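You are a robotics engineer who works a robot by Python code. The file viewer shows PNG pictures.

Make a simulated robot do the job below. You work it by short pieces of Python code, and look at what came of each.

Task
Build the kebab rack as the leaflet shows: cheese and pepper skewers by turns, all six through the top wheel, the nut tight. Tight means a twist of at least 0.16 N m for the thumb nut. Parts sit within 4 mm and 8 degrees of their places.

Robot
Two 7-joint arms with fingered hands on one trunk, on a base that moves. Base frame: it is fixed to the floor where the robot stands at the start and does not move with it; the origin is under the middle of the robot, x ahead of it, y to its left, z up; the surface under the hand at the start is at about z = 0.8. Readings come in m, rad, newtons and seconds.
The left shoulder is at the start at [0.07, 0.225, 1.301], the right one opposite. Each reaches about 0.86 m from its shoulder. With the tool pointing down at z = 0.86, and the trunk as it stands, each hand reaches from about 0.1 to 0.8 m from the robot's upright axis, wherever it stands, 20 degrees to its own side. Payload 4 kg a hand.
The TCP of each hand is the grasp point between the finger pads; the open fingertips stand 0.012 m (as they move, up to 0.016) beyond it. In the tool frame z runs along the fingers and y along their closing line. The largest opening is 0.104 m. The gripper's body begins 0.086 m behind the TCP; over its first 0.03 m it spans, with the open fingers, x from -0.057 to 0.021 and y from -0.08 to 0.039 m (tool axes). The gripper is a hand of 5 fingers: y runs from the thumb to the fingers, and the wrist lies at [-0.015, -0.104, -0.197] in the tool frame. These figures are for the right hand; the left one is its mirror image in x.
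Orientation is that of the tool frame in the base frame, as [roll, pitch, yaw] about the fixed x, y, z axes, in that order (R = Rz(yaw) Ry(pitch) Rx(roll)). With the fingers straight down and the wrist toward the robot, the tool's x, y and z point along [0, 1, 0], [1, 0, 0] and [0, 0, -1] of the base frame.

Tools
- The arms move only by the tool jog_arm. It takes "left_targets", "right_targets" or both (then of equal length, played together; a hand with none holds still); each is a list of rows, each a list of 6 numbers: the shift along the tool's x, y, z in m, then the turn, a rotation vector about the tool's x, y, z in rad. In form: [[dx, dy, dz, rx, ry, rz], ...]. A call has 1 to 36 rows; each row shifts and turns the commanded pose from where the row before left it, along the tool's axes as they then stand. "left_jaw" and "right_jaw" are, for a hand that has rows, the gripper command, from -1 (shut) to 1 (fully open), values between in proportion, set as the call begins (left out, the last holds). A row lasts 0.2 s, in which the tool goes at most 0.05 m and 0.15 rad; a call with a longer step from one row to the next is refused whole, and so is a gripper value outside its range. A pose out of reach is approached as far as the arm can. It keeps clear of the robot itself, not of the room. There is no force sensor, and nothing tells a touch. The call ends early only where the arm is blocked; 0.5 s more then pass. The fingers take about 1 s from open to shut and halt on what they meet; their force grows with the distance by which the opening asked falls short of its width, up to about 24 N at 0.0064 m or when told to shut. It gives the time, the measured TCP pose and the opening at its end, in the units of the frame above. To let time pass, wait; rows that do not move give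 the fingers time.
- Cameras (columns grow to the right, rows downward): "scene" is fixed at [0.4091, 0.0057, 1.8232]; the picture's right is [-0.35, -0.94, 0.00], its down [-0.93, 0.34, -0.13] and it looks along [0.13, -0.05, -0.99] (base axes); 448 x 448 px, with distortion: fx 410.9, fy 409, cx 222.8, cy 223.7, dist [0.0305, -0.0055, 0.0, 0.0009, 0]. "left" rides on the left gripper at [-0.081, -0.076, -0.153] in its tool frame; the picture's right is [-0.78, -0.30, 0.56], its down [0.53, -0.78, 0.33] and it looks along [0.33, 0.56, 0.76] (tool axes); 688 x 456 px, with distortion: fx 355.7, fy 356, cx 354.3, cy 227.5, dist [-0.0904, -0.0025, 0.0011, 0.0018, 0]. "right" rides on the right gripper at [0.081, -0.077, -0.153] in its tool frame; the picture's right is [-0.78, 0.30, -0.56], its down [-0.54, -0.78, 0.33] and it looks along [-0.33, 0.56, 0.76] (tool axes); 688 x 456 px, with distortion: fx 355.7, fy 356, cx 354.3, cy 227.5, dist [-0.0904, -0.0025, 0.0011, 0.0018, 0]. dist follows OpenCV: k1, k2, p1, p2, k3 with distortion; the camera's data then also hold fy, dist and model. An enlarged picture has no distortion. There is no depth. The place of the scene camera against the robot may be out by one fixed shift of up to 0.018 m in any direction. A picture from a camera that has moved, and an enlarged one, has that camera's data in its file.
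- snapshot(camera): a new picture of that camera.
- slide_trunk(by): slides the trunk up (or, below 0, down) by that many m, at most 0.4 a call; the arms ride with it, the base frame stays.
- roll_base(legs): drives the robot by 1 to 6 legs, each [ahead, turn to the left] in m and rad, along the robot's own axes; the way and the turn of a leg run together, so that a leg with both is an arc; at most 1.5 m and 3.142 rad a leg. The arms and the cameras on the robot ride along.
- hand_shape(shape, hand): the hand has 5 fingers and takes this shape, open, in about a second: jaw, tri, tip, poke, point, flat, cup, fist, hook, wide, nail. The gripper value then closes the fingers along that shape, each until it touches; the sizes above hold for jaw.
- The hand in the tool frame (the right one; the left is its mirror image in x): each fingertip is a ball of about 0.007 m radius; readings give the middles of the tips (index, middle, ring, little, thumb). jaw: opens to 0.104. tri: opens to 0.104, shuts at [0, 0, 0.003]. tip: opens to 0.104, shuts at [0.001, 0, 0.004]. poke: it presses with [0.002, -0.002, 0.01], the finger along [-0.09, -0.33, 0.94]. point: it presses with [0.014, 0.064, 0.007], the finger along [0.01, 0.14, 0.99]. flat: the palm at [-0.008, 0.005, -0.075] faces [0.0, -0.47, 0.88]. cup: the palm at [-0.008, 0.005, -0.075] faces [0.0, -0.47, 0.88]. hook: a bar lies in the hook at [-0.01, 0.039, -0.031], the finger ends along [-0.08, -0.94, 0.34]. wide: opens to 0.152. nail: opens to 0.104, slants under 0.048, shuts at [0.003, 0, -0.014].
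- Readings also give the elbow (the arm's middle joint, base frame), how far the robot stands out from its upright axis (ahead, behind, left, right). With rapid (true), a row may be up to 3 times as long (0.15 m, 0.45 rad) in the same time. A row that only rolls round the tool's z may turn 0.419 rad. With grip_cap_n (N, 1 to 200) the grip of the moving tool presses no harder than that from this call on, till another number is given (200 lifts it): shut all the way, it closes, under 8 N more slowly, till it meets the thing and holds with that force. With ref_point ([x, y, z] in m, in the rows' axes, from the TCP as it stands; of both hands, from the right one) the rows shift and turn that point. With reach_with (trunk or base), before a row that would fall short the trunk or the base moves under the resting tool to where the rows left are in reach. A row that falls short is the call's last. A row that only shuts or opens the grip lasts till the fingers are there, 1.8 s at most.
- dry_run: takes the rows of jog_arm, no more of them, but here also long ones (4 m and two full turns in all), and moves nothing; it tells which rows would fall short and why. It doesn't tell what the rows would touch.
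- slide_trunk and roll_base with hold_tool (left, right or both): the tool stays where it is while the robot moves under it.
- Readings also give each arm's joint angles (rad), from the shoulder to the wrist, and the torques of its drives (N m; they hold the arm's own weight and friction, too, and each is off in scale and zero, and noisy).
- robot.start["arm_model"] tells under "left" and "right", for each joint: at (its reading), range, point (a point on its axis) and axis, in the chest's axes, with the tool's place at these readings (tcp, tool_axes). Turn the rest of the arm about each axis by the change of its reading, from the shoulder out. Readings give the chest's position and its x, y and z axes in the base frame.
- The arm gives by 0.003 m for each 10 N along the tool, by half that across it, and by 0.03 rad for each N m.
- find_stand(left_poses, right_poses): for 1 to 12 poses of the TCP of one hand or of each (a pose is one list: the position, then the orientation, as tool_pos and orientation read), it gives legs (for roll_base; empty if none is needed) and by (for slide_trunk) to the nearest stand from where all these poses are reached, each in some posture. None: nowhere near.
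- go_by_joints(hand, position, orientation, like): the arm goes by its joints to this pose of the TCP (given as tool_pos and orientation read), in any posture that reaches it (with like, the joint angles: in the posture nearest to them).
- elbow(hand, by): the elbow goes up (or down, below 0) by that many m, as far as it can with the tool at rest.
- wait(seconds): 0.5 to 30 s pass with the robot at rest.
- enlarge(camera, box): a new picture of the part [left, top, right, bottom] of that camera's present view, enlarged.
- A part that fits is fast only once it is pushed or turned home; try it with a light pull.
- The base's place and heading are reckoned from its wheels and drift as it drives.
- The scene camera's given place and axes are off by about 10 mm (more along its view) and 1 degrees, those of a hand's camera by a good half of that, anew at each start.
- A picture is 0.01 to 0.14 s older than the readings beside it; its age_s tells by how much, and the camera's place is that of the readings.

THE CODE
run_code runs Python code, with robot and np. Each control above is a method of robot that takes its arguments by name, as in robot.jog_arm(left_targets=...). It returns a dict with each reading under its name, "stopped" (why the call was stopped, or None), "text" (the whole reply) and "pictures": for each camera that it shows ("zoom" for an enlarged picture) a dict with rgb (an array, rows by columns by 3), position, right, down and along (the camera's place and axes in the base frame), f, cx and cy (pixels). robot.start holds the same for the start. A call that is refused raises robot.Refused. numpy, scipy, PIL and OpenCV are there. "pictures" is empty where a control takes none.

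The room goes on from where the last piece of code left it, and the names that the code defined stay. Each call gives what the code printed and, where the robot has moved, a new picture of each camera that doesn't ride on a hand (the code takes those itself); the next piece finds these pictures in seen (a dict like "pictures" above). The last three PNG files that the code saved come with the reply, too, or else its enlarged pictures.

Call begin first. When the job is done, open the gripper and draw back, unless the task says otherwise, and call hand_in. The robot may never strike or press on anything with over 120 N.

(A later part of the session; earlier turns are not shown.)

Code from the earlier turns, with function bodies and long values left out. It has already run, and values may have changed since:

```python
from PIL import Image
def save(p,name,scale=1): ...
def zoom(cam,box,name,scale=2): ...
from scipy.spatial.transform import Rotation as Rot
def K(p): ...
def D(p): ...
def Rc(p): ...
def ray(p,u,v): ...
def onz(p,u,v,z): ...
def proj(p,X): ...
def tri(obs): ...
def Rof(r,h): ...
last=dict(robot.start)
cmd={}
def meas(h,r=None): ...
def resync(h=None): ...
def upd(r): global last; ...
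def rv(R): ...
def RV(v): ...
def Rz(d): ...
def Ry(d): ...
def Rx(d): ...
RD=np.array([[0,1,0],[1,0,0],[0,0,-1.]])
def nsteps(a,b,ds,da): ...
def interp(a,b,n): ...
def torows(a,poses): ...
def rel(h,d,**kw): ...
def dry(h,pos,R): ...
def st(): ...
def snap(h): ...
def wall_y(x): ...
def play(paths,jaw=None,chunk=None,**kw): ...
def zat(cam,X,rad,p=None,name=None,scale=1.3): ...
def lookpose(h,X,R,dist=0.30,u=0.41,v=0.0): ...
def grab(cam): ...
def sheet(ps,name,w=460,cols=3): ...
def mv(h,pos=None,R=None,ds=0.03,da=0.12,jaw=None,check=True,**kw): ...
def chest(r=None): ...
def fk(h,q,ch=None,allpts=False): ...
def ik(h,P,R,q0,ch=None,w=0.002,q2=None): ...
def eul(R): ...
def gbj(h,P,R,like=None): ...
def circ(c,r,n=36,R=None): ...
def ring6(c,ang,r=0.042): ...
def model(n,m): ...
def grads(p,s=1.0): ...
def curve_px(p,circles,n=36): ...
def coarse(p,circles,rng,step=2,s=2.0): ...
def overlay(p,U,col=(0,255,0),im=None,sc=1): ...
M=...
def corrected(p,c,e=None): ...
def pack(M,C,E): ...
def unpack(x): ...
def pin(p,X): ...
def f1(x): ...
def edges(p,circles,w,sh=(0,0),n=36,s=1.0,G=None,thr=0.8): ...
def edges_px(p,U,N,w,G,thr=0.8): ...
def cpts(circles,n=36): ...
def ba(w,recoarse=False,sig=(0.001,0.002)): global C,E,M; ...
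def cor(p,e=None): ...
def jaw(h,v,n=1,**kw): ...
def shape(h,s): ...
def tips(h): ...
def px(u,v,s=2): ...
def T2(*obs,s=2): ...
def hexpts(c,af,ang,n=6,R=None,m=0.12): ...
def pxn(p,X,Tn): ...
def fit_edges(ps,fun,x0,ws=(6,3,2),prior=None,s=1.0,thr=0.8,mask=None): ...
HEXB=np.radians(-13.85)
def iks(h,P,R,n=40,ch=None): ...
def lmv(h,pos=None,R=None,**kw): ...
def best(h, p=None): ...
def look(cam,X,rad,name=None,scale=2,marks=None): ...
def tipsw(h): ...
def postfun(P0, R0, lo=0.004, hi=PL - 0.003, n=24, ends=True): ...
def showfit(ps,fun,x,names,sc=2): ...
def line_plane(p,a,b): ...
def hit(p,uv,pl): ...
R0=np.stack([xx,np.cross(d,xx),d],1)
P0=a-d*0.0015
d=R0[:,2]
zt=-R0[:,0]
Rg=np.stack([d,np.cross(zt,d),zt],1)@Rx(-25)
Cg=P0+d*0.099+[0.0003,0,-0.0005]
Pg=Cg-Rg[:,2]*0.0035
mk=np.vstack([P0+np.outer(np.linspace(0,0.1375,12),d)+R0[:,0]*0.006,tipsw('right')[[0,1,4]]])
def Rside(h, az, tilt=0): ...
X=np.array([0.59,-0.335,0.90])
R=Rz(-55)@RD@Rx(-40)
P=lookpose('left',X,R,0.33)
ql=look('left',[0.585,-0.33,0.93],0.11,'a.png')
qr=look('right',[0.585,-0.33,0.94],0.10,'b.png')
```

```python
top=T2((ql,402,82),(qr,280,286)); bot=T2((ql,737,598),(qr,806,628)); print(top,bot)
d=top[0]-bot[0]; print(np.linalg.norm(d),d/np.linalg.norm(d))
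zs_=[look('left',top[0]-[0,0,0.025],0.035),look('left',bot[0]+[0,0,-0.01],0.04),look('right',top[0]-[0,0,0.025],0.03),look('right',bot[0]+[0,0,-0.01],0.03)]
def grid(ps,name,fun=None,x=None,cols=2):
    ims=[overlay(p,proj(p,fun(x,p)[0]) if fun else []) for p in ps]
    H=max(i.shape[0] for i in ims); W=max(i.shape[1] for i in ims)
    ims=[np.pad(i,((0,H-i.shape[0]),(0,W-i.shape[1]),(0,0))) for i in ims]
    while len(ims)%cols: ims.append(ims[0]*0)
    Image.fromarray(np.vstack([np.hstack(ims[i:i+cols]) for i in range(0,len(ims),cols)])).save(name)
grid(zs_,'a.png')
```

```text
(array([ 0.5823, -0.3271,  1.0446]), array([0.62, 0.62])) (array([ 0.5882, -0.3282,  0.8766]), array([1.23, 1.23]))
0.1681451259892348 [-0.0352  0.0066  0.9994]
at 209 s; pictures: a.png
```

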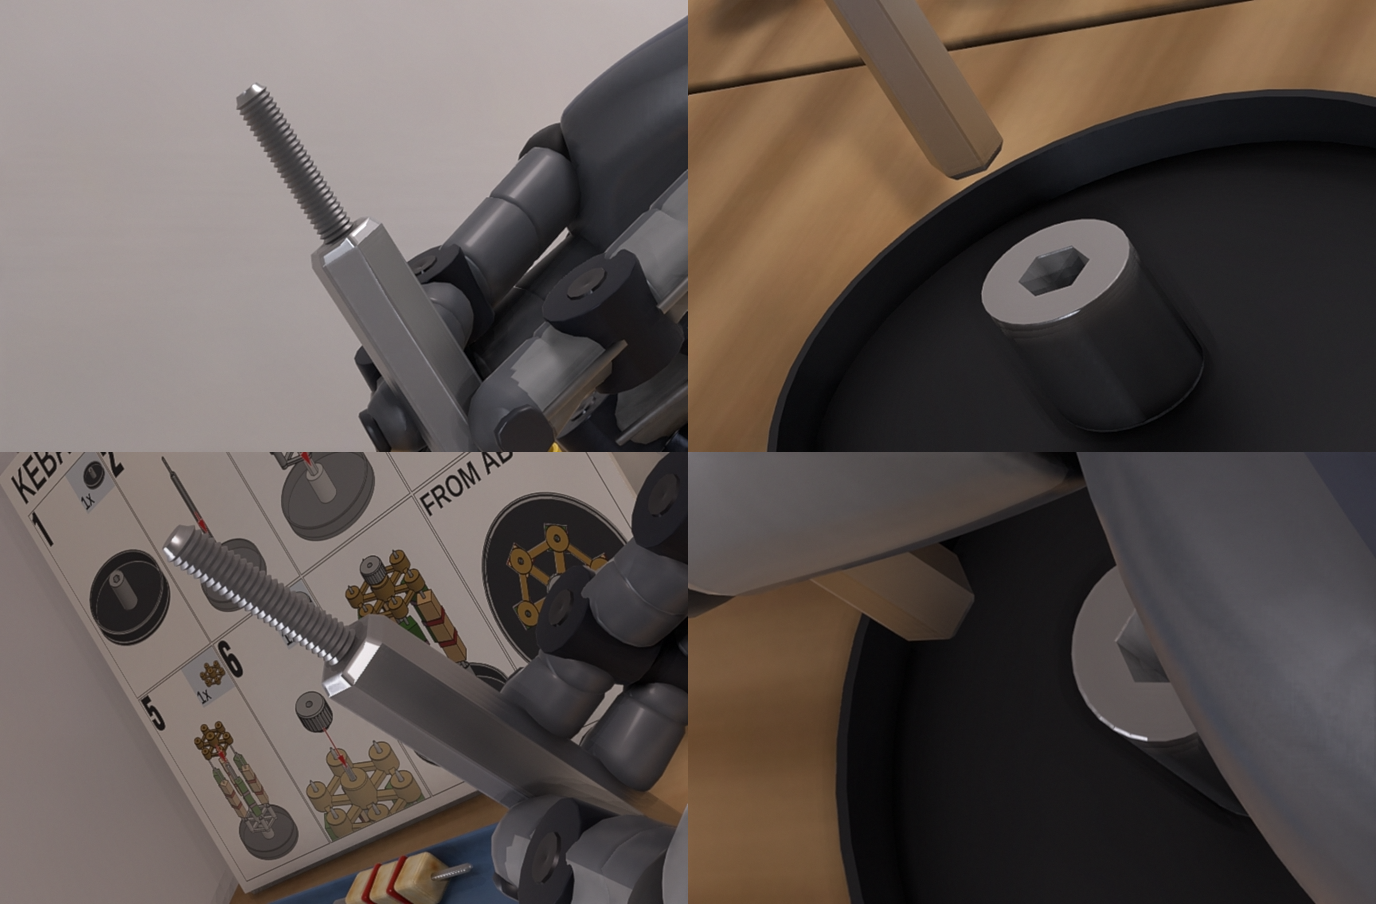

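```python
def circT(c,r,n=48,R=None):
    X,d=circ(c,r,n,R); nz=np.array([0,0,1.]) if R is None else R[:,2]
    return X,np.cross(nz,d)
def cat(*a): return np.vstack([x[0] for x in a]),np.vstack([x[1] for x in a])
def shifted(p,t):
    q=dict(p); q['position']=np.array(p['position'])+t; return q
def anchor(p,pts,ws=(8,4,2),mask=None,rng=14):
    X,Tn=pts; v=X.mean(0)-p['position']; v/=np.linalg.norm(v); e1=np.cross(v,[0,0,1.]); e1/=np.linalg.norm(e1); e2=np.cross(v,e1)
    x,q,_=fit_edges([p],lambda x,p:(X+x[0]*e1+x[1]*e2,Tn),[0,0],ws=ws,prior=[.002,.002],mask=mask)
    t=-(x[0]*e1+x[1]*e2); print('anchor',p.get('cam'),(t*1000).round(2),q); return t
BC=M['BOSS'][:3].copy()
def bosspts(): return cat(circT(BC,0.015),hexpts(BC,0.0125,HEXB))
tl=anchor(zs_[1],bosspts()); tr=anchor(zs_[3],bosspts(),mask=lambda i,X,U:U[:,0]+688<1120+(U[:,1]+452-570)*0.45-6)
ps=[shifted(zs_[0],tl),shifted(zs_[1],tl),shifted(zs_[2],tr),shifted(zs_[3],tr)]
def postfun2(P0,R0,spans,af=0.0119,top=0.1385):
    def fun(x,p):
        P=P0+x[:3]; R=RV(x[3:6])@R0; X=[];Tn=[]
        cam=R0.T@(p['position']-P0)
        vis=[(np.cos(k*np.pi/3)*cam[0]+np.sin(k*np.pi/3)*cam[1]-af/2)/np.linalg.norm(cam[:2]) for k in range(6)]
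        rr=af/np.sqrt(3)-0.00005
        V=[np.array([rr*np.cos(k*np.pi/3+np.pi/6),rr*np.sin(k*np.pi/3+np.pi/6),0]) for k in range(6)]
        sp=spans[p['cam']]
        for k in range(6):
            a,b=vis[k],vis[(k+1)%6]
            if max(a,b)>0.0 and not (0<min(a,b)<0.15) :
                for lo,hi in sp:
                    for s_ in np.arange(lo,hi,0.0015): X.append(V[k]+[0,0,s_]); Tn.append([0,0,1.])
            if a>0.2 and sp[0][0]<0.01:
                for t in (.2,.4,.6,.8): X.append(V[k]*t+V[k-1]*(1-t)+[0,0,0.0015]); Tn.append(V[k]-V[k-1])
        Tn=np.array(Tn,float); Tn/=np.linalg.norm(Tn,axis=1)[:,None]
        return np.array(X)@R.T+P,Tn@R.T
    return fun
def frame(d,az):
    d=np.array(d,float); d/=np.linalg.norm(d); xx=np.array([np.cos(az),np.sin(az),0]); xx-=d*(xx@d); xx/=np.linalg.norm(xx); return np.stack([xx,np.cross(d,xx),d],1)
b=T2((ps[1],972-688,163),(ps[3],940-688,607-452),s=1); t=T2((ps[0],250,94),(ps[2],178,539-452),s=1); print(b,t)
sp={'left':[(0.003,0.06),(0.118,0.136)],'right':[(0.003,0.017),(0.115,0.136)]}
for a0 in (-24,-14,-4):
    R0=frame(t[0]-b[0],np.radians(a0)); fun=postfun2(b[0],R0,sp)
    x,qq,_=fit_edges(ps,fun,np.zeros(6),ws=(10,6,3,2),prior=[.003]*3+[.02,.02,.2],thr=0.5)
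    Rp=RV(x[3:])@R0; print(b[0]+x[:3],Rp[:,2],np.degrees(np.arctan2(Rp[1,0],Rp[0,0])),qq)
    if a0==-14: grid(ps,'a.png',fun,x)
```

```text
anchor left [ 0.3  -0.58  0.98] (75, 0.25358057199883033, 0.9866666666666667)
anchor right [ 0.5  -0.11  0.23] (8, 0.12572664442700296, 0.75)
(array([ 0.5901, -0.3277,  0.8766]), array([0.81, 0.81])) (array([ 0.5831, -0.3278,  1.0451]), array([0.56, 0.56]))
[ 0.5904 -0.3276  0.8755] [-0.0428  0.0023  0.9991] -12.949730527551099 (207, 0.5745616562295998, 0.6280193236714976)
[ 0.5904 -0.3273  0.8751] [-0.0429  0.0006  0.9991] -11.631172194409391 (236, 0.48009553856195253, 0.7542372881355932)
[ 0.5903 -0.3273  0.8773] [-0.0428  0.0007  0.9991] -11.534315177731083 (221, 0.4193557612642751, 0.832579185520362)
at 209 s; pictures: a.png
```

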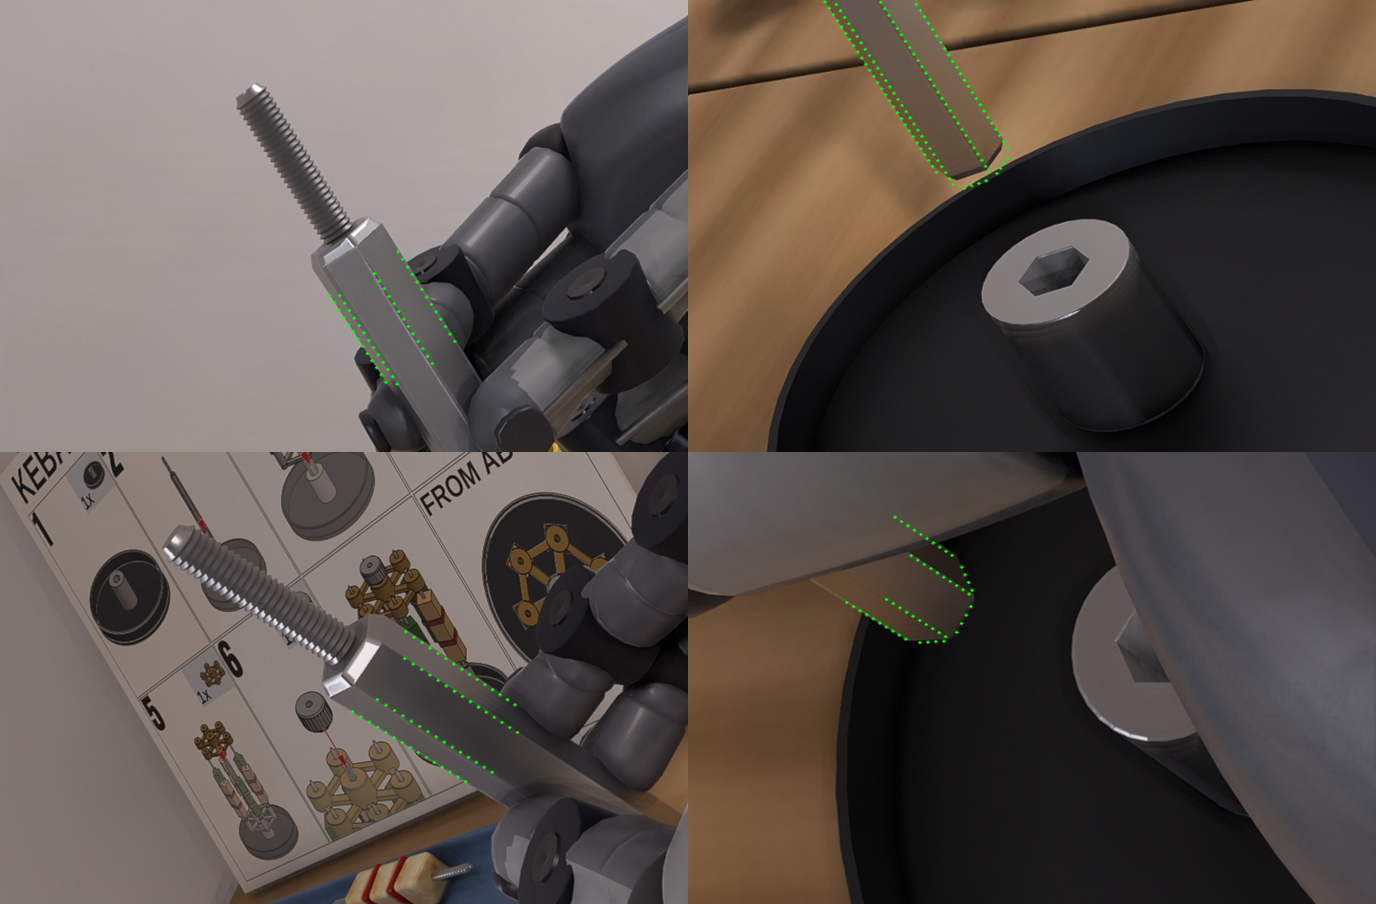

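```python
def place(h,Pobj,Robj,Pt,Rt,**kw):
    # move so that the held thing, now at (Pobj,Robj), comes to (Pt,Rt)
    dR=Rt@Robj.T; P,R=cmd[h]
    return lmv(h,np.array(Pt)+dR@(P-Pobj),Rot.from_matrix(dR@R).as_matrix(),**kw)
Pp=np.array([0.5903,-0.3273,0.8772]); Rp=frame([-0.0428,0.001,0.999],np.radians(-11.6))
Rt=frame([0,0,1],HEXB)
print(place('right',Pp,Rp,BC+[0,0,0.02],Rt,ds=0.01,da=0.03)); rel('right',[0,0,-0.015],ds=0.005); st()
def postviews():
    return [look('left',BC+[0,0,0.125],0.035),look('left',BC+[0,0,0.012],0.03),look('right',BC+[0,0,0.14],0.03),look('right',BC+[0,0,0.005],0.025)]
zs_=postviews()
fun=postfun2(BC+[0,0,0.005],Rt,sp)
grid(zs_,'a.png',lambda x,p:cat(fun(x,p),bosspts()),np.zeros(6))
```

```text
True
left [ 0.5726 -0.178   0.9795] err [-0.3016 -0.6886  1.5644] [0.0534 0.1773 0.0076] w 0.0 
   q [-0.065, 0.229, -0.22, 2.035, 0.97, -0.752, -0.717] elb [0.1973, 0.1302, 0.9807]
right [ 0.5976 -0.3423  0.9427] err [ 0.3442 -0.1144  0.4563] [ 0.0901 -0.1144 -0.0885] w 0.0076 
   q [0.37, 0.798, -0.977, 1.532, 0.314, 0.323, 2.009] elb [0.1859, -0.6229, 1.0782]
t 210.8 chest [0.0855, -0.1533, 1.3016] [0.0882, -0.1522, -0.152] [0.58, 0.27, 0.358, 0.529]
at 211 s; pictures: scene, a.png
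```

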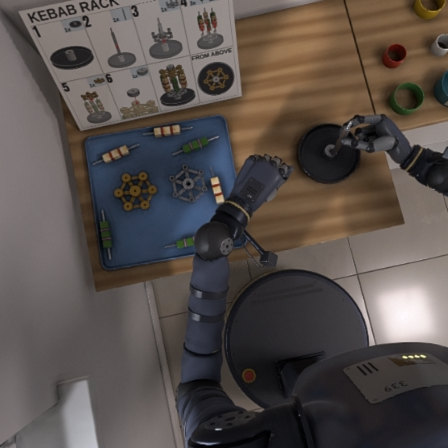

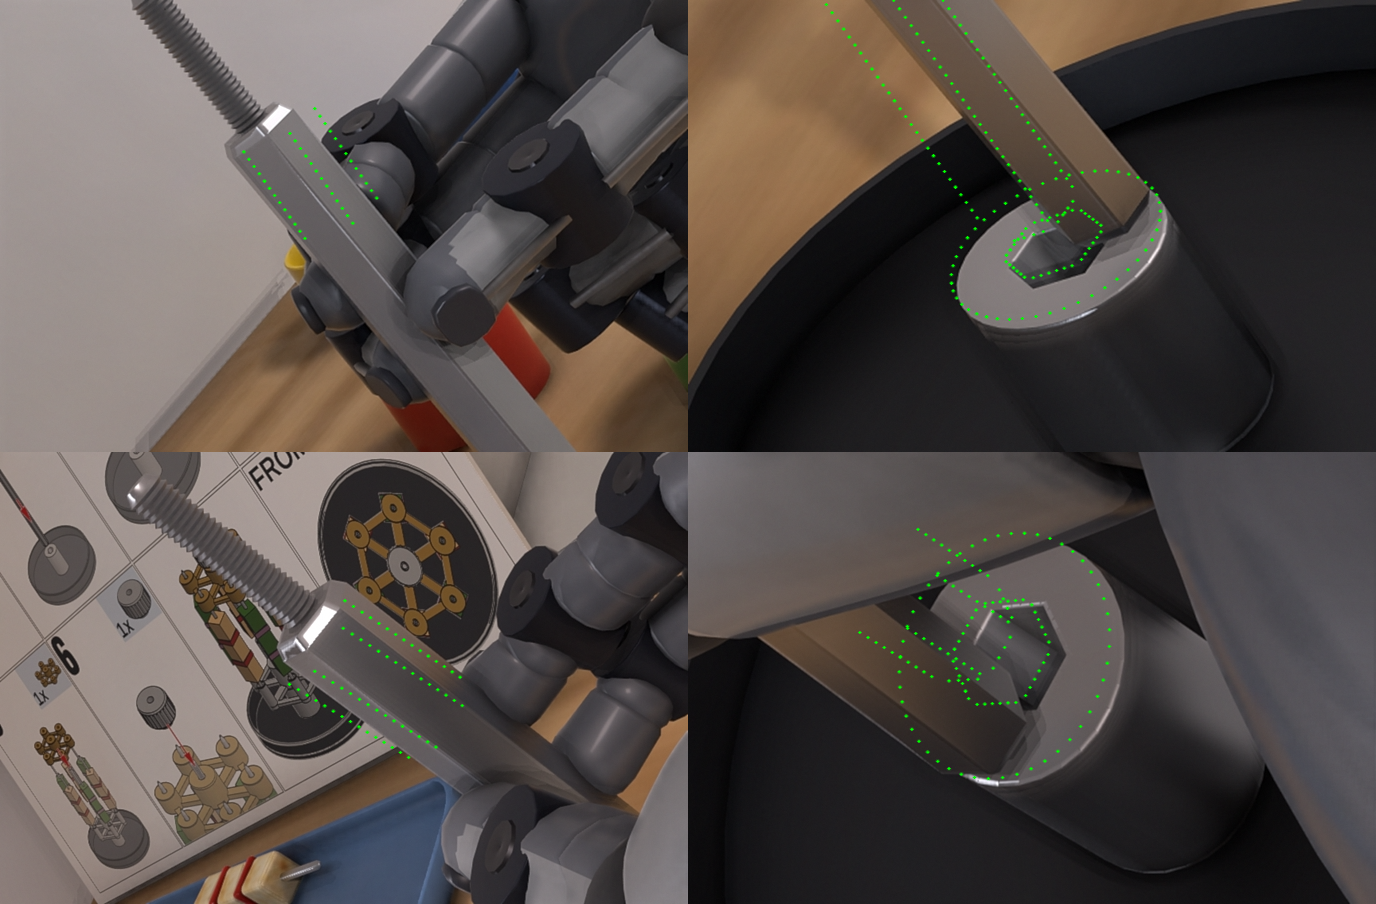

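```python
print(tips('right')[[0,1,4]],last['right_width'])
t=T2((zs_[0],136,2),(zs_[2],140,492-452),s=1); b=T2((zs_[1],1118-688,222),(zs_[3],985-688,745-452),s=1); print(t,b)
P,R=best('right'); print('now  ',R.T@(t[0]-P),R.T@(b[0]-P))
P1,R1=ps[2]['tool']; print('before',R1.T@(np.array([0.5831,-0.3278,1.0451])-P1),R1.T@(Pp-P1))
look('left',BC+[0,0,0.08],0.1,'a.png'); look('right',BC+[0,0,0.1],0.09,'b.png')
```

```text
[[ 0.0091  0.0101  0.003 ]
 [-0.0086  0.0092  0.0026]
 [ 0.0025 -0.0111  0.0022]] 0.0076
(array([ 0.6056, -0.3379,  1.0103]), array([0.11, 0.11])) (array([ 0.5863, -0.3378,  0.8427]), array([0.28, 0.28]))
now   [0.0688 0.0042 0.0004] [-0.0991 -0.0076  0.011 ]
before [ 0.0699 -0.0023 -0.0032] [-0.0972  0.0038  0.014 ]
at 211 s; pictures: a.png, b.png
```

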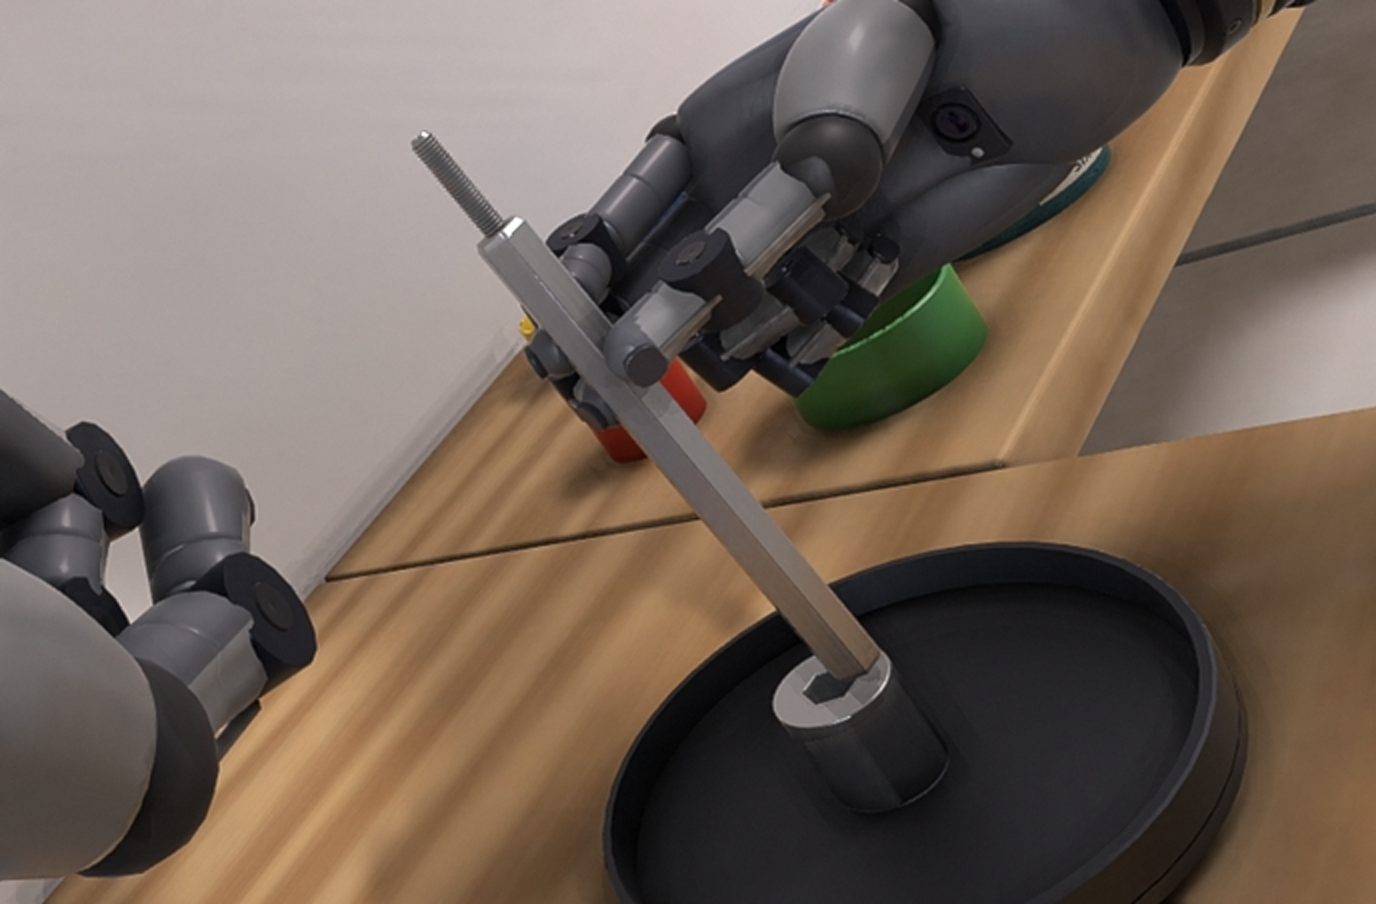

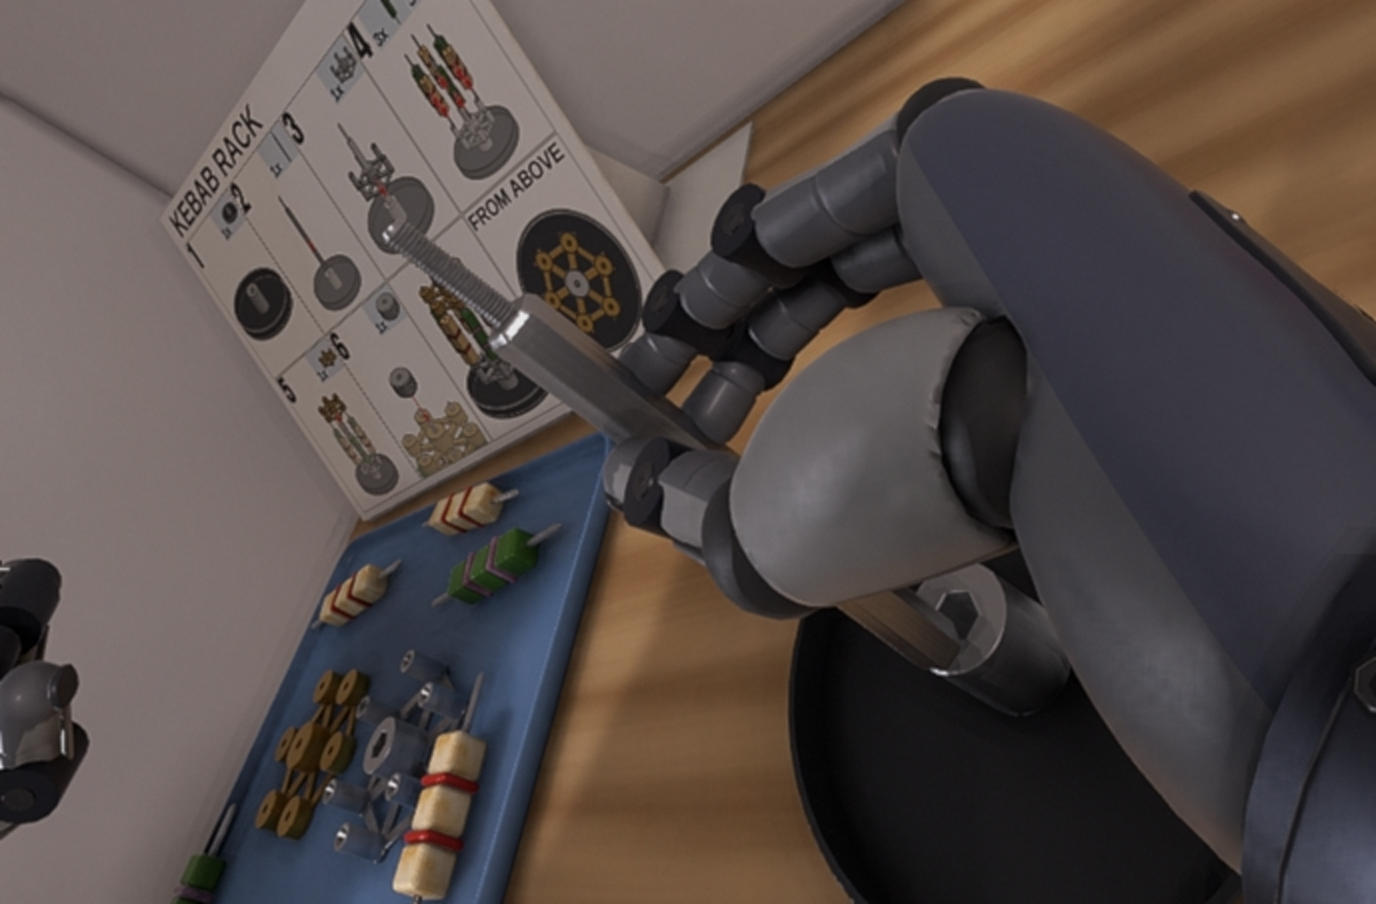

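```python
rel('right',[0,0,0.008],ds=0.004)
def inhand(h='right',box=[200,140,560,400]): return robot.enlarge(camera=h,box=box)['pictures']['zoom']
ims=[inhand()]; print(last['time_s'],last['right_width'],tips('right')[[0,1,4]].ravel()*1000)
for i in range(5):
    upd(robot.wait(seconds=1.0)); ims.append(inhand()); print(last['time_s'],last['right_width'],tips('right')[[0,1,4]].ravel()*1000)
grid(ims,'a.png')
```

```text
211.4 0.0069 [  9.1  10.1   3.   -8.6   9.2   2.6   1.5 -11.    3.2]
212.4 0.0064 [  9.1  10.1   3.   -7.1  10.3   2.5   1.5 -11.    3.2]
213.4 0.0064 [  9.1  10.1   3.   -7.1  10.3   2.5   1.5 -11.    3.2]
214.4 0.0064 [  9.1  10.1   3.   -7.1  10.3   2.5   1.5 -11.    3.2]
215.4 0.0065 [  9.8   9.9   4.7 -10.1   9.5   2.8   1.5 -11.    3.2]
216.4 0.0066 [  9.8   9.9   4.7 -10.1   9.5   2.8   1.5 -11.    3.2]
at 216 s; pictures: scene, a.png
```

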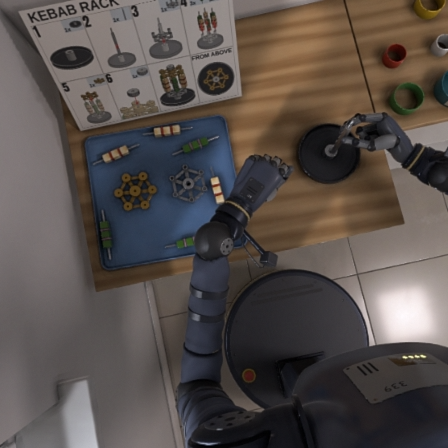

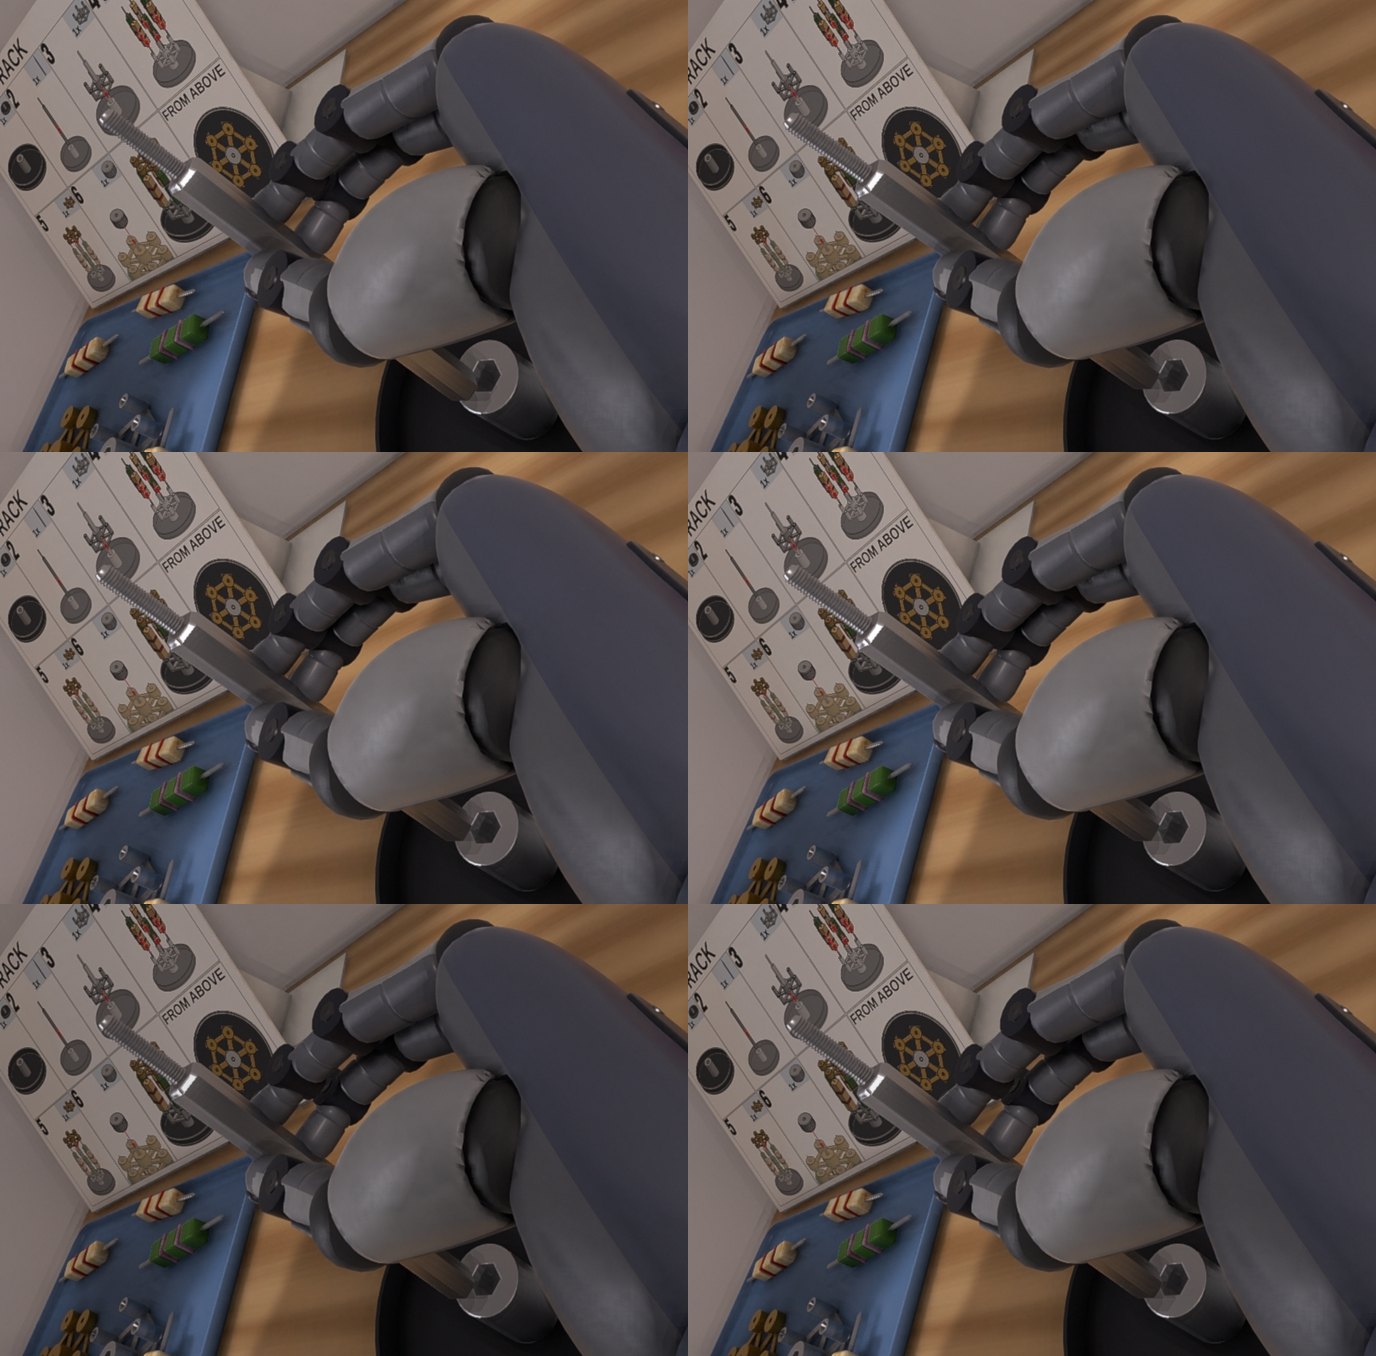

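```python
jaw('right',-1,n=3,grip_cap_n=12)
ims=[inhand()]; print(last['time_s'],last['right_width'],tips('right')[[0,1,4]].ravel()*1000)
for i in range(3):
    upd(robot.wait(seconds=1.5)); ims.append(inhand()); print(last['time_s'],last['right_width'],tips('right')[[0,1,4]].ravel()*1000)
grid(ims,'a.png')
zs_=postviews(); grid(zs_,'b.png')
```

```text
217.5 0.0092 [  8.6   9.8   3.6  -8.9  10.    3.4   0.3 -11.8   3.1]
219.0 0.0092 [  9.1   9.4   2.7  -7.8  10.    4.4   0.3 -11.8   3.1]
220.5 0.0092 [  9.1   9.4   2.7  -7.8  10.    4.4   0.3 -11.8   3.1]
222.0 0.0092 [  9.1   9.4   2.7  -7.8  10.    4.4   0.3 -11.8   3.1]
at 222 s; pictures: scene, a.png, b.png
```

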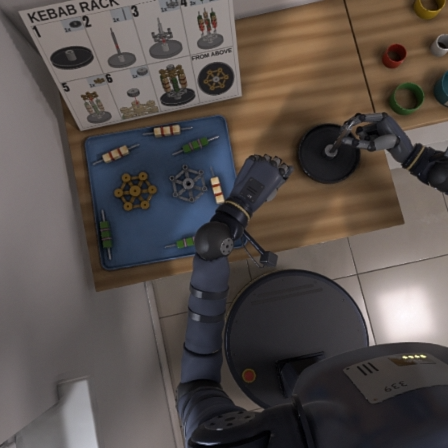

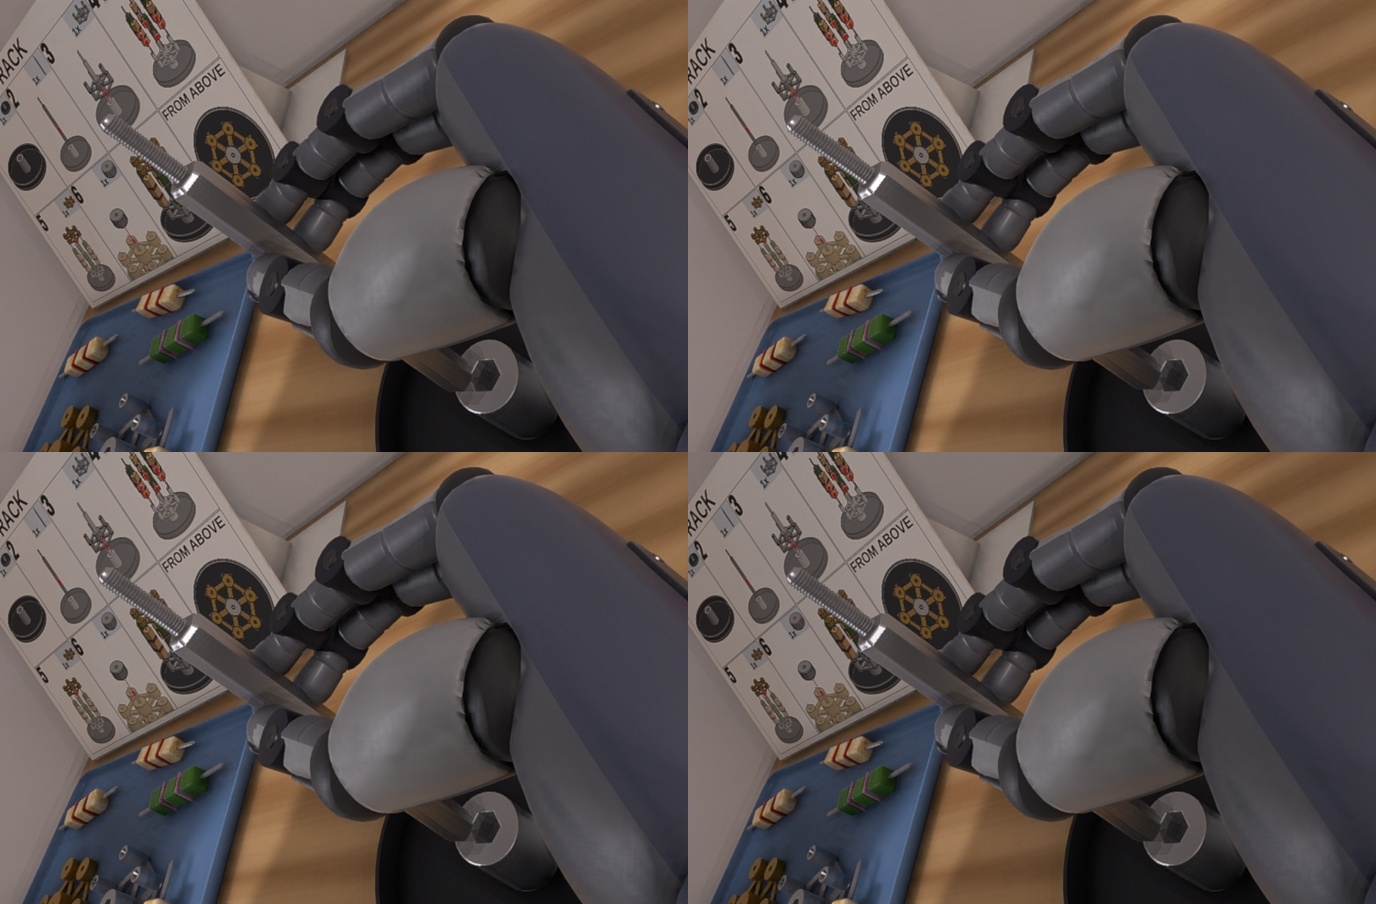

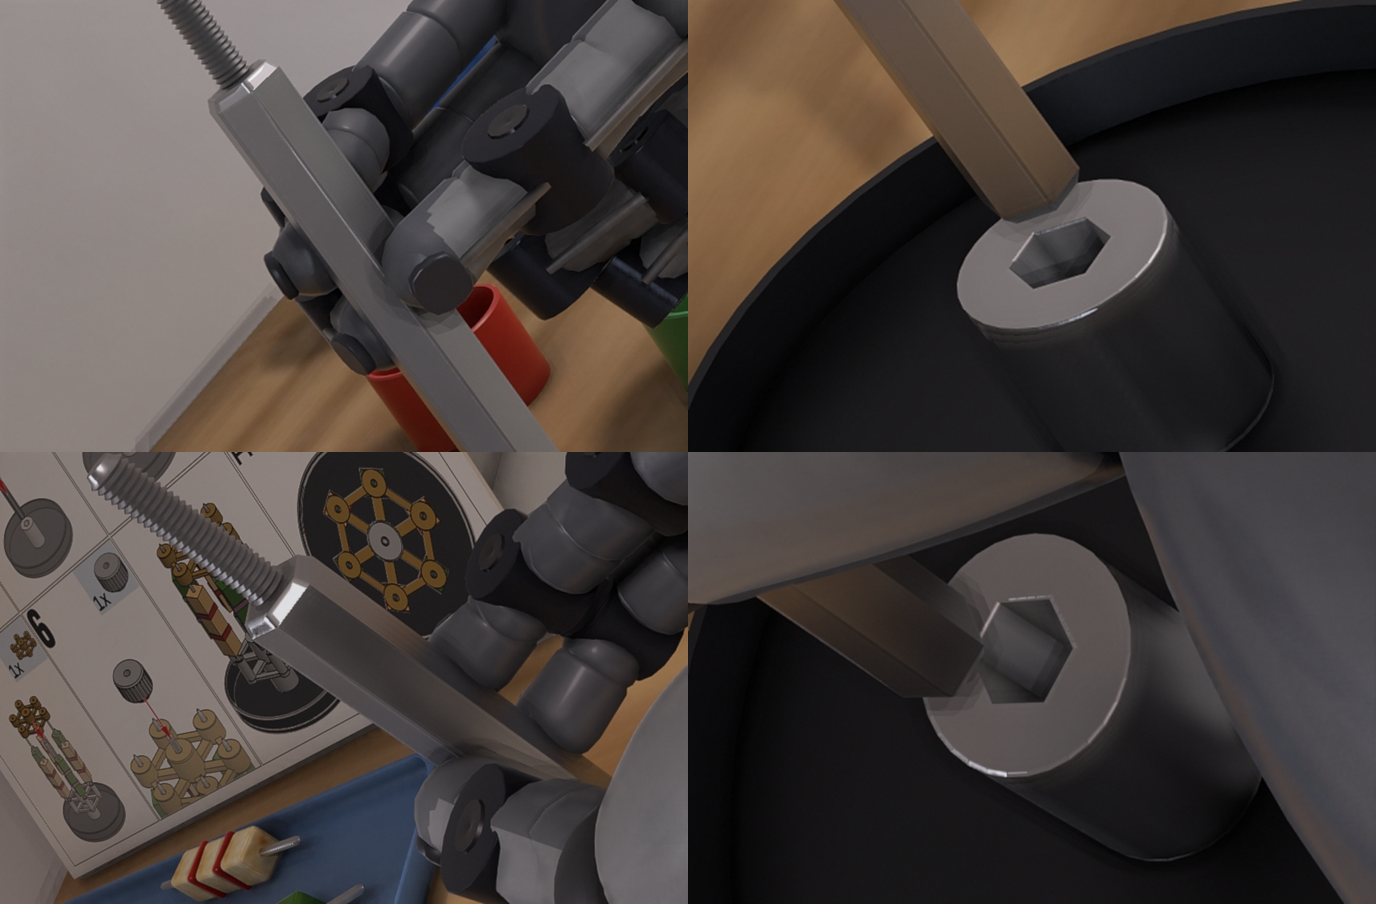

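```python
def coarse2(p,pts,rng=24,s=1.5,mask=None):
    gx,gy=grads(p,s); U,N=pxn(p,*pts); H,W=gx.shape[:2]
    if mask is not None: U,N=U[mask],N[mask]
    sh=np.arange(-rng,rng+1); best=np.zeros((len(sh),len(sh)))
    for u,nn in zip(U,N):
        xs=np.round(u[0]+sh).astype(int); ys=np.round(u[1]+sh).astype(int)
        ok=((ys>=0)&(ys<H))[:,None]&((xs>=0)&(xs<W))[None,:]
        ix=np.ix_(np.clip(ys,0,H-1),np.clip(xs,0,W-1))
        g=np.linalg.norm(gx[ix]*nn[0]+gy[ix]*nn[1],axis=2)-np.linalg.norm(gx[ix]*nn[1]-gy[ix]*nn[0],axis=2)
        best+=np.clip(g,-1,4)*ok
    j,i=np.unravel_index(best.argmax(),best.shape)
    return np.array([sh[i],sh[j]],float),best.max()/len(U)
def anchor(p,pts,ws=(4,2),rng=24,quiet=False):
    X,Tn=pts; c=X.mean(0); v=c-p['position']; v/=np.linalg.norm(v); e1=np.cross(v,[0,0,1.]); e1/=np.linalg.norm(e1); e2=np.cross(v,e1)
    sh,sc=coarse2(p,pts,rng); J=np.stack([(proj(p,c+e*1e-3)-proj(p,c))[0]/1e-3 for e in (e1,e2)],1); x0=np.linalg.solve(J,sh)
    x,q,_=fit_edges([p],lambda x,p:(X+x[0]*e1+x[1]*e2,Tn),x0,ws=ws,prior=[.002,.002])
    t=-(x[0]*e1+x[1]*e2)
    if not quiet: print('anchor',p.get('cam'),(t*1000).round(2),round(sc,2),q)
    return t
def anch4(zs_):
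    tl=anchor(zs_[1],bosspts()); tr=anchor(zs_[3],bosspts())
    return [shifted(zs_[0],tl),shifted(zs_[1],tl),shifted(zs_[2],tr),shifted(zs_[3],tr)]
ps=anch4(zs_)
b=T2((ps[1],1034-688,190),(ps[3],940-688,655-452),s=1); t=T2((ps[0],237,82),(ps[2],270,592-452),s=1); print(b,t)
def fitpost(ps,b,d,name='a.png'):
    res=[]
    for a0 in (-24,-14,-4):
        R0=frame(d,np.radians(a0)); fun=postfun2(b,R0,sp)
        x,qq,_=fit_edges(ps,fun,np.zeros(6),ws=(12,8,5,3,2),prior=[.003]*3+[.02,.02,.2],thr=0.5)
        Rp=RV(x[3:])@R0; print(b+x[:3]-BC,Rp[:,2],np.degrees(np.arctan2(Rp[1,0],Rp[0,0])),qq); res.append((qq[0]*qq[2],b+x[:3],Rp,fun,x))
    r=max(res,key=lambda r:r[0]); grid(ps,name,lambda x,p:cat(r[3](x,p),bosspts()),r[4]); return r[1],r[2]
Pp,Rp=fitpost(ps,b[0],t[0]-b[0])
```

```text
anchor left [ 0.48 -0.65  1.22] 3.62 (74, 0.349442699311663, 0.9864864864864865)
anchor right [0.05 2.19 1.37] 3.39 (76, 0.2529308740921116, 0.9210526315789473)
(array([ 0.5937, -0.3366,  0.8529]), array([0.26, 0.26])) (array([ 0.5997, -0.3395,  0.9917]), array([0.26, 0.26]))
[-0.0046  0.0026  0.0119] [ 0.0433 -0.0211  0.9988] -16.019184908335276 (206, 0.4968218333714668, 0.6990291262135923)
[-0.0046  0.0029  0.012 ] [ 0.0417 -0.0231  0.9989] -14.12795277538305 (209, 0.41593097241884824, 0.7511961722488039)
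[-0.0046  0.0029  0.012 ] [ 0.0426 -0.0223  0.9988] -14.47230665957527 (249, 0.5628515154164345, 0.7108433734939759)
at 222 s; pictures: a.png
```

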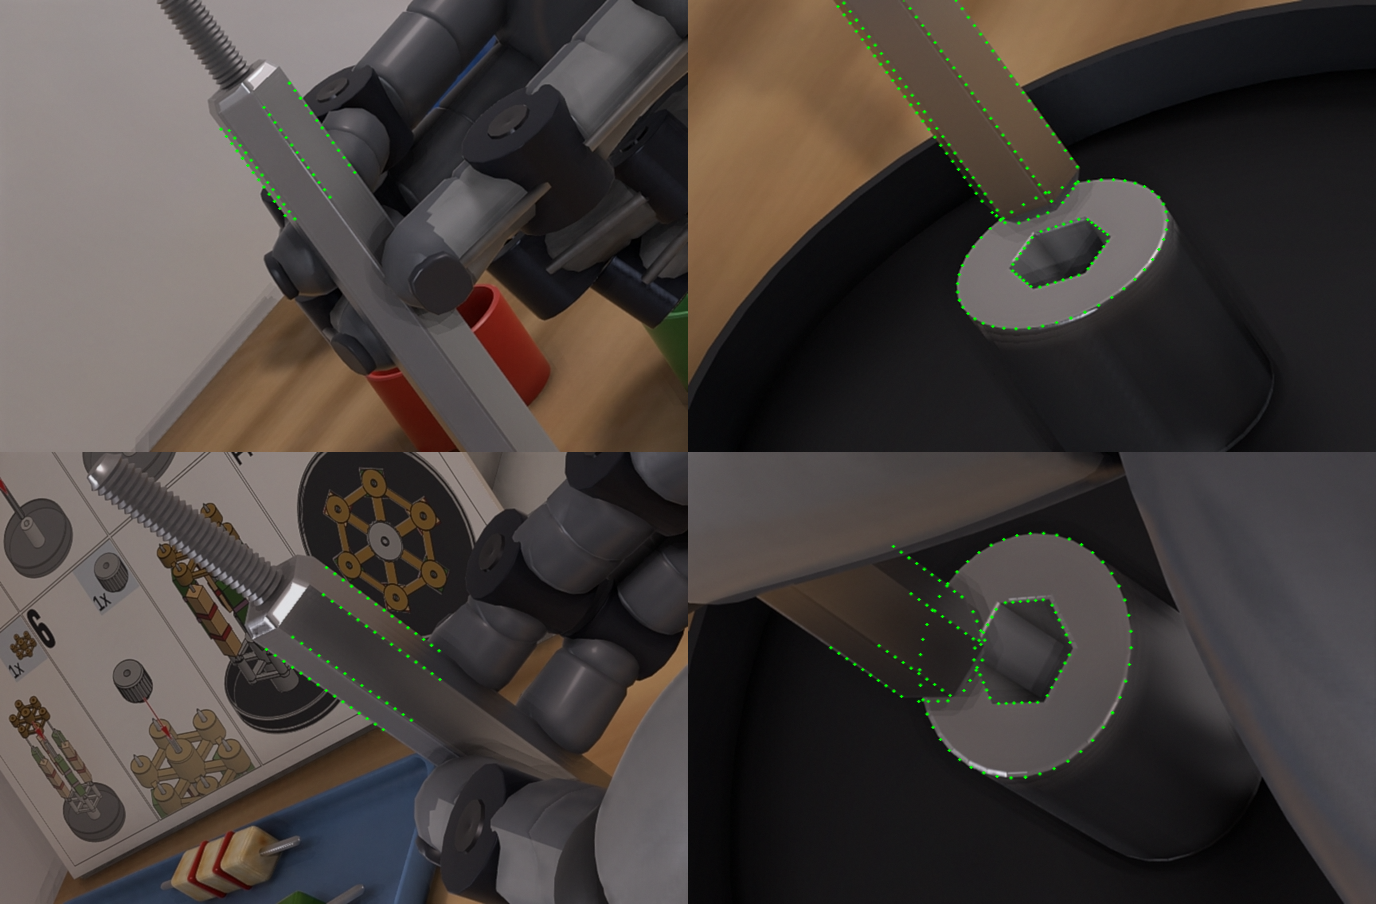

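```python
print(place('right',Pp,Rp,BC+[0,0,0.004],Rt,ds=0.004,da=0.02))
ps=anch4(postviews()); Pp,Rp=fitpost(ps,BC+[0,0,0.004],[0,0,1.])
```

```text
True
anchor left [ 0.39 -0.64  1.14] 3.18 (69, 0.3970003716986796, 0.9710144927536232)
anchor right [0.45 1.98 1.54] 2.83 (65, 0.23677359637439477, 0.9846153846153847)
[-0.0001 -0.      0.0048] [ 0.0017 -0.0017  1.    ] -15.332742275959752 (220, 0.4998287246007843, 0.7)
[-0.0001  0.0002  0.0045] [ 0.0014 -0.0017  1.    ] -13.619618668199013 (224, 0.38392530248925905, 0.7321428571428571)
[-0.      0.0002  0.0045] [ 0.0016 -0.0015  1.    ] -13.748484537097713 (272, 0.592971096524897, 0.7205882352941176)
at 223 s; pictures: scene, a.png
```

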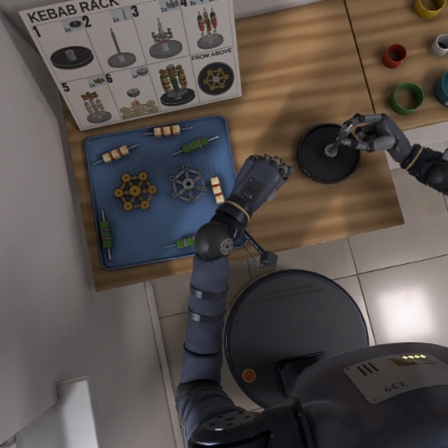

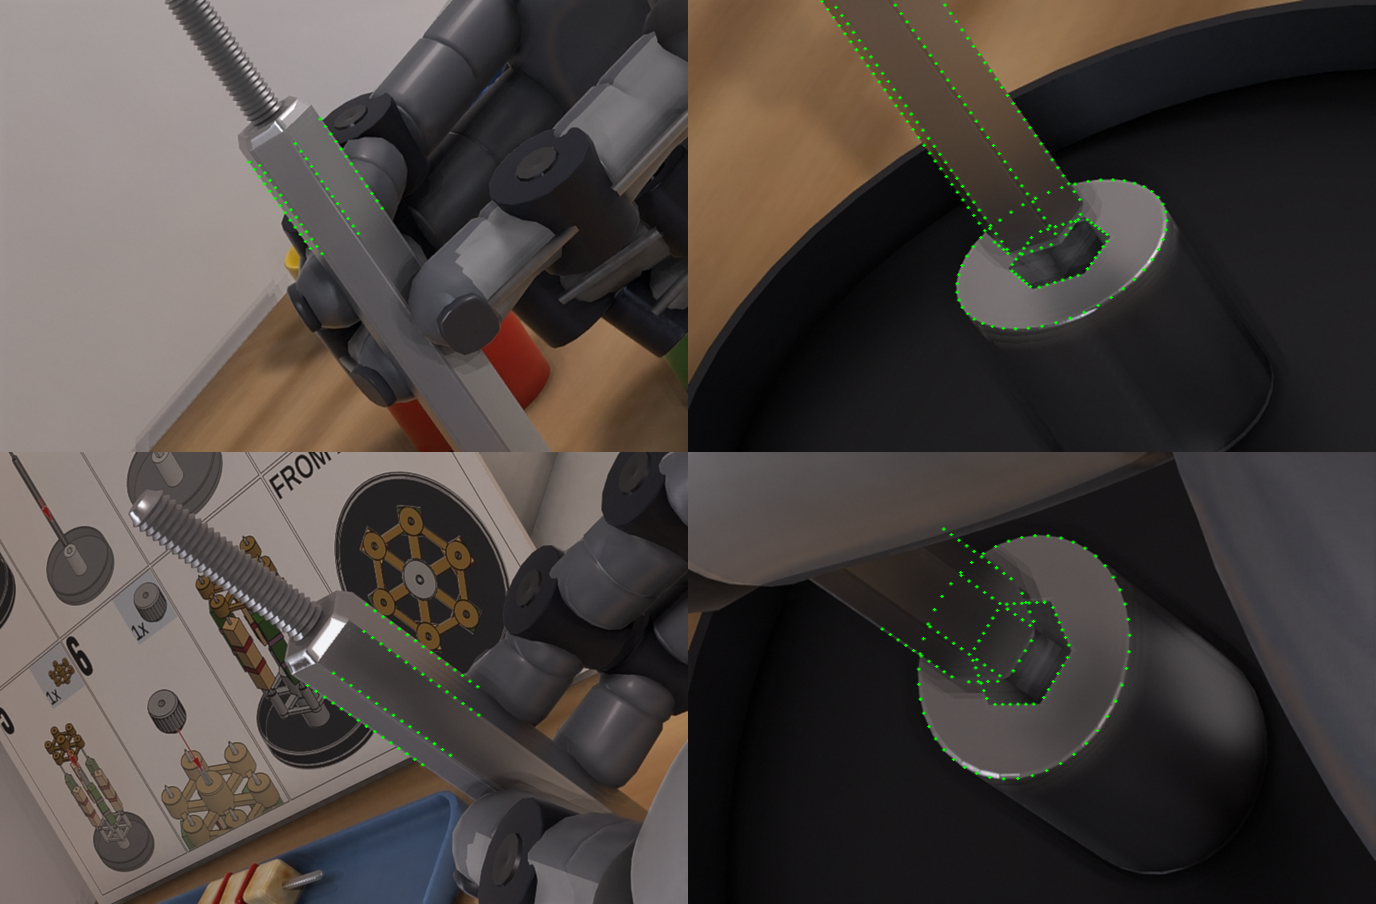

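```python
print(last['right_joint torques'])
rel('right',[0.0001,-0.0002,-0.011],ds=0.002); st(); print(last['right_joint torques'])
grid(postviews(),'a.png')
```

```text
[10.96, 5.54, 6.25, 5.14, 0.14, 1.27, 0.04]
left [ 0.5726 -0.178   0.9795] err [-0.3016 -0.6886  1.5644] [0.0534 0.1773 0.0076] w 0.0 
   q [-0.065, 0.229, -0.22, 2.035, 0.97, -0.752, -0.717] elb [0.1973, 0.1302, 0.9807]
right [ 0.5969 -0.3442  0.9299] err [-0.8414 -1.1311 -1.547 ] [ 0.1583  0.061  -0.1424] w 0.0092 
   q [0.367, 0.773, -0.977, 1.477, 0.293, 0.379, 1.972] elb [0.1867, -0.6154, 1.0735]
t 224.3 chest [0.0854, -0.1533, 1.3016] [0.0882, -0.1522, -0.152] [0.581, 0.27, 0.358, 0.523]
[9.78, 5.45, 6.14, 4.91, 0.2, 1.42, -0.03]
at 224 s; pictures: scene, a.png
```

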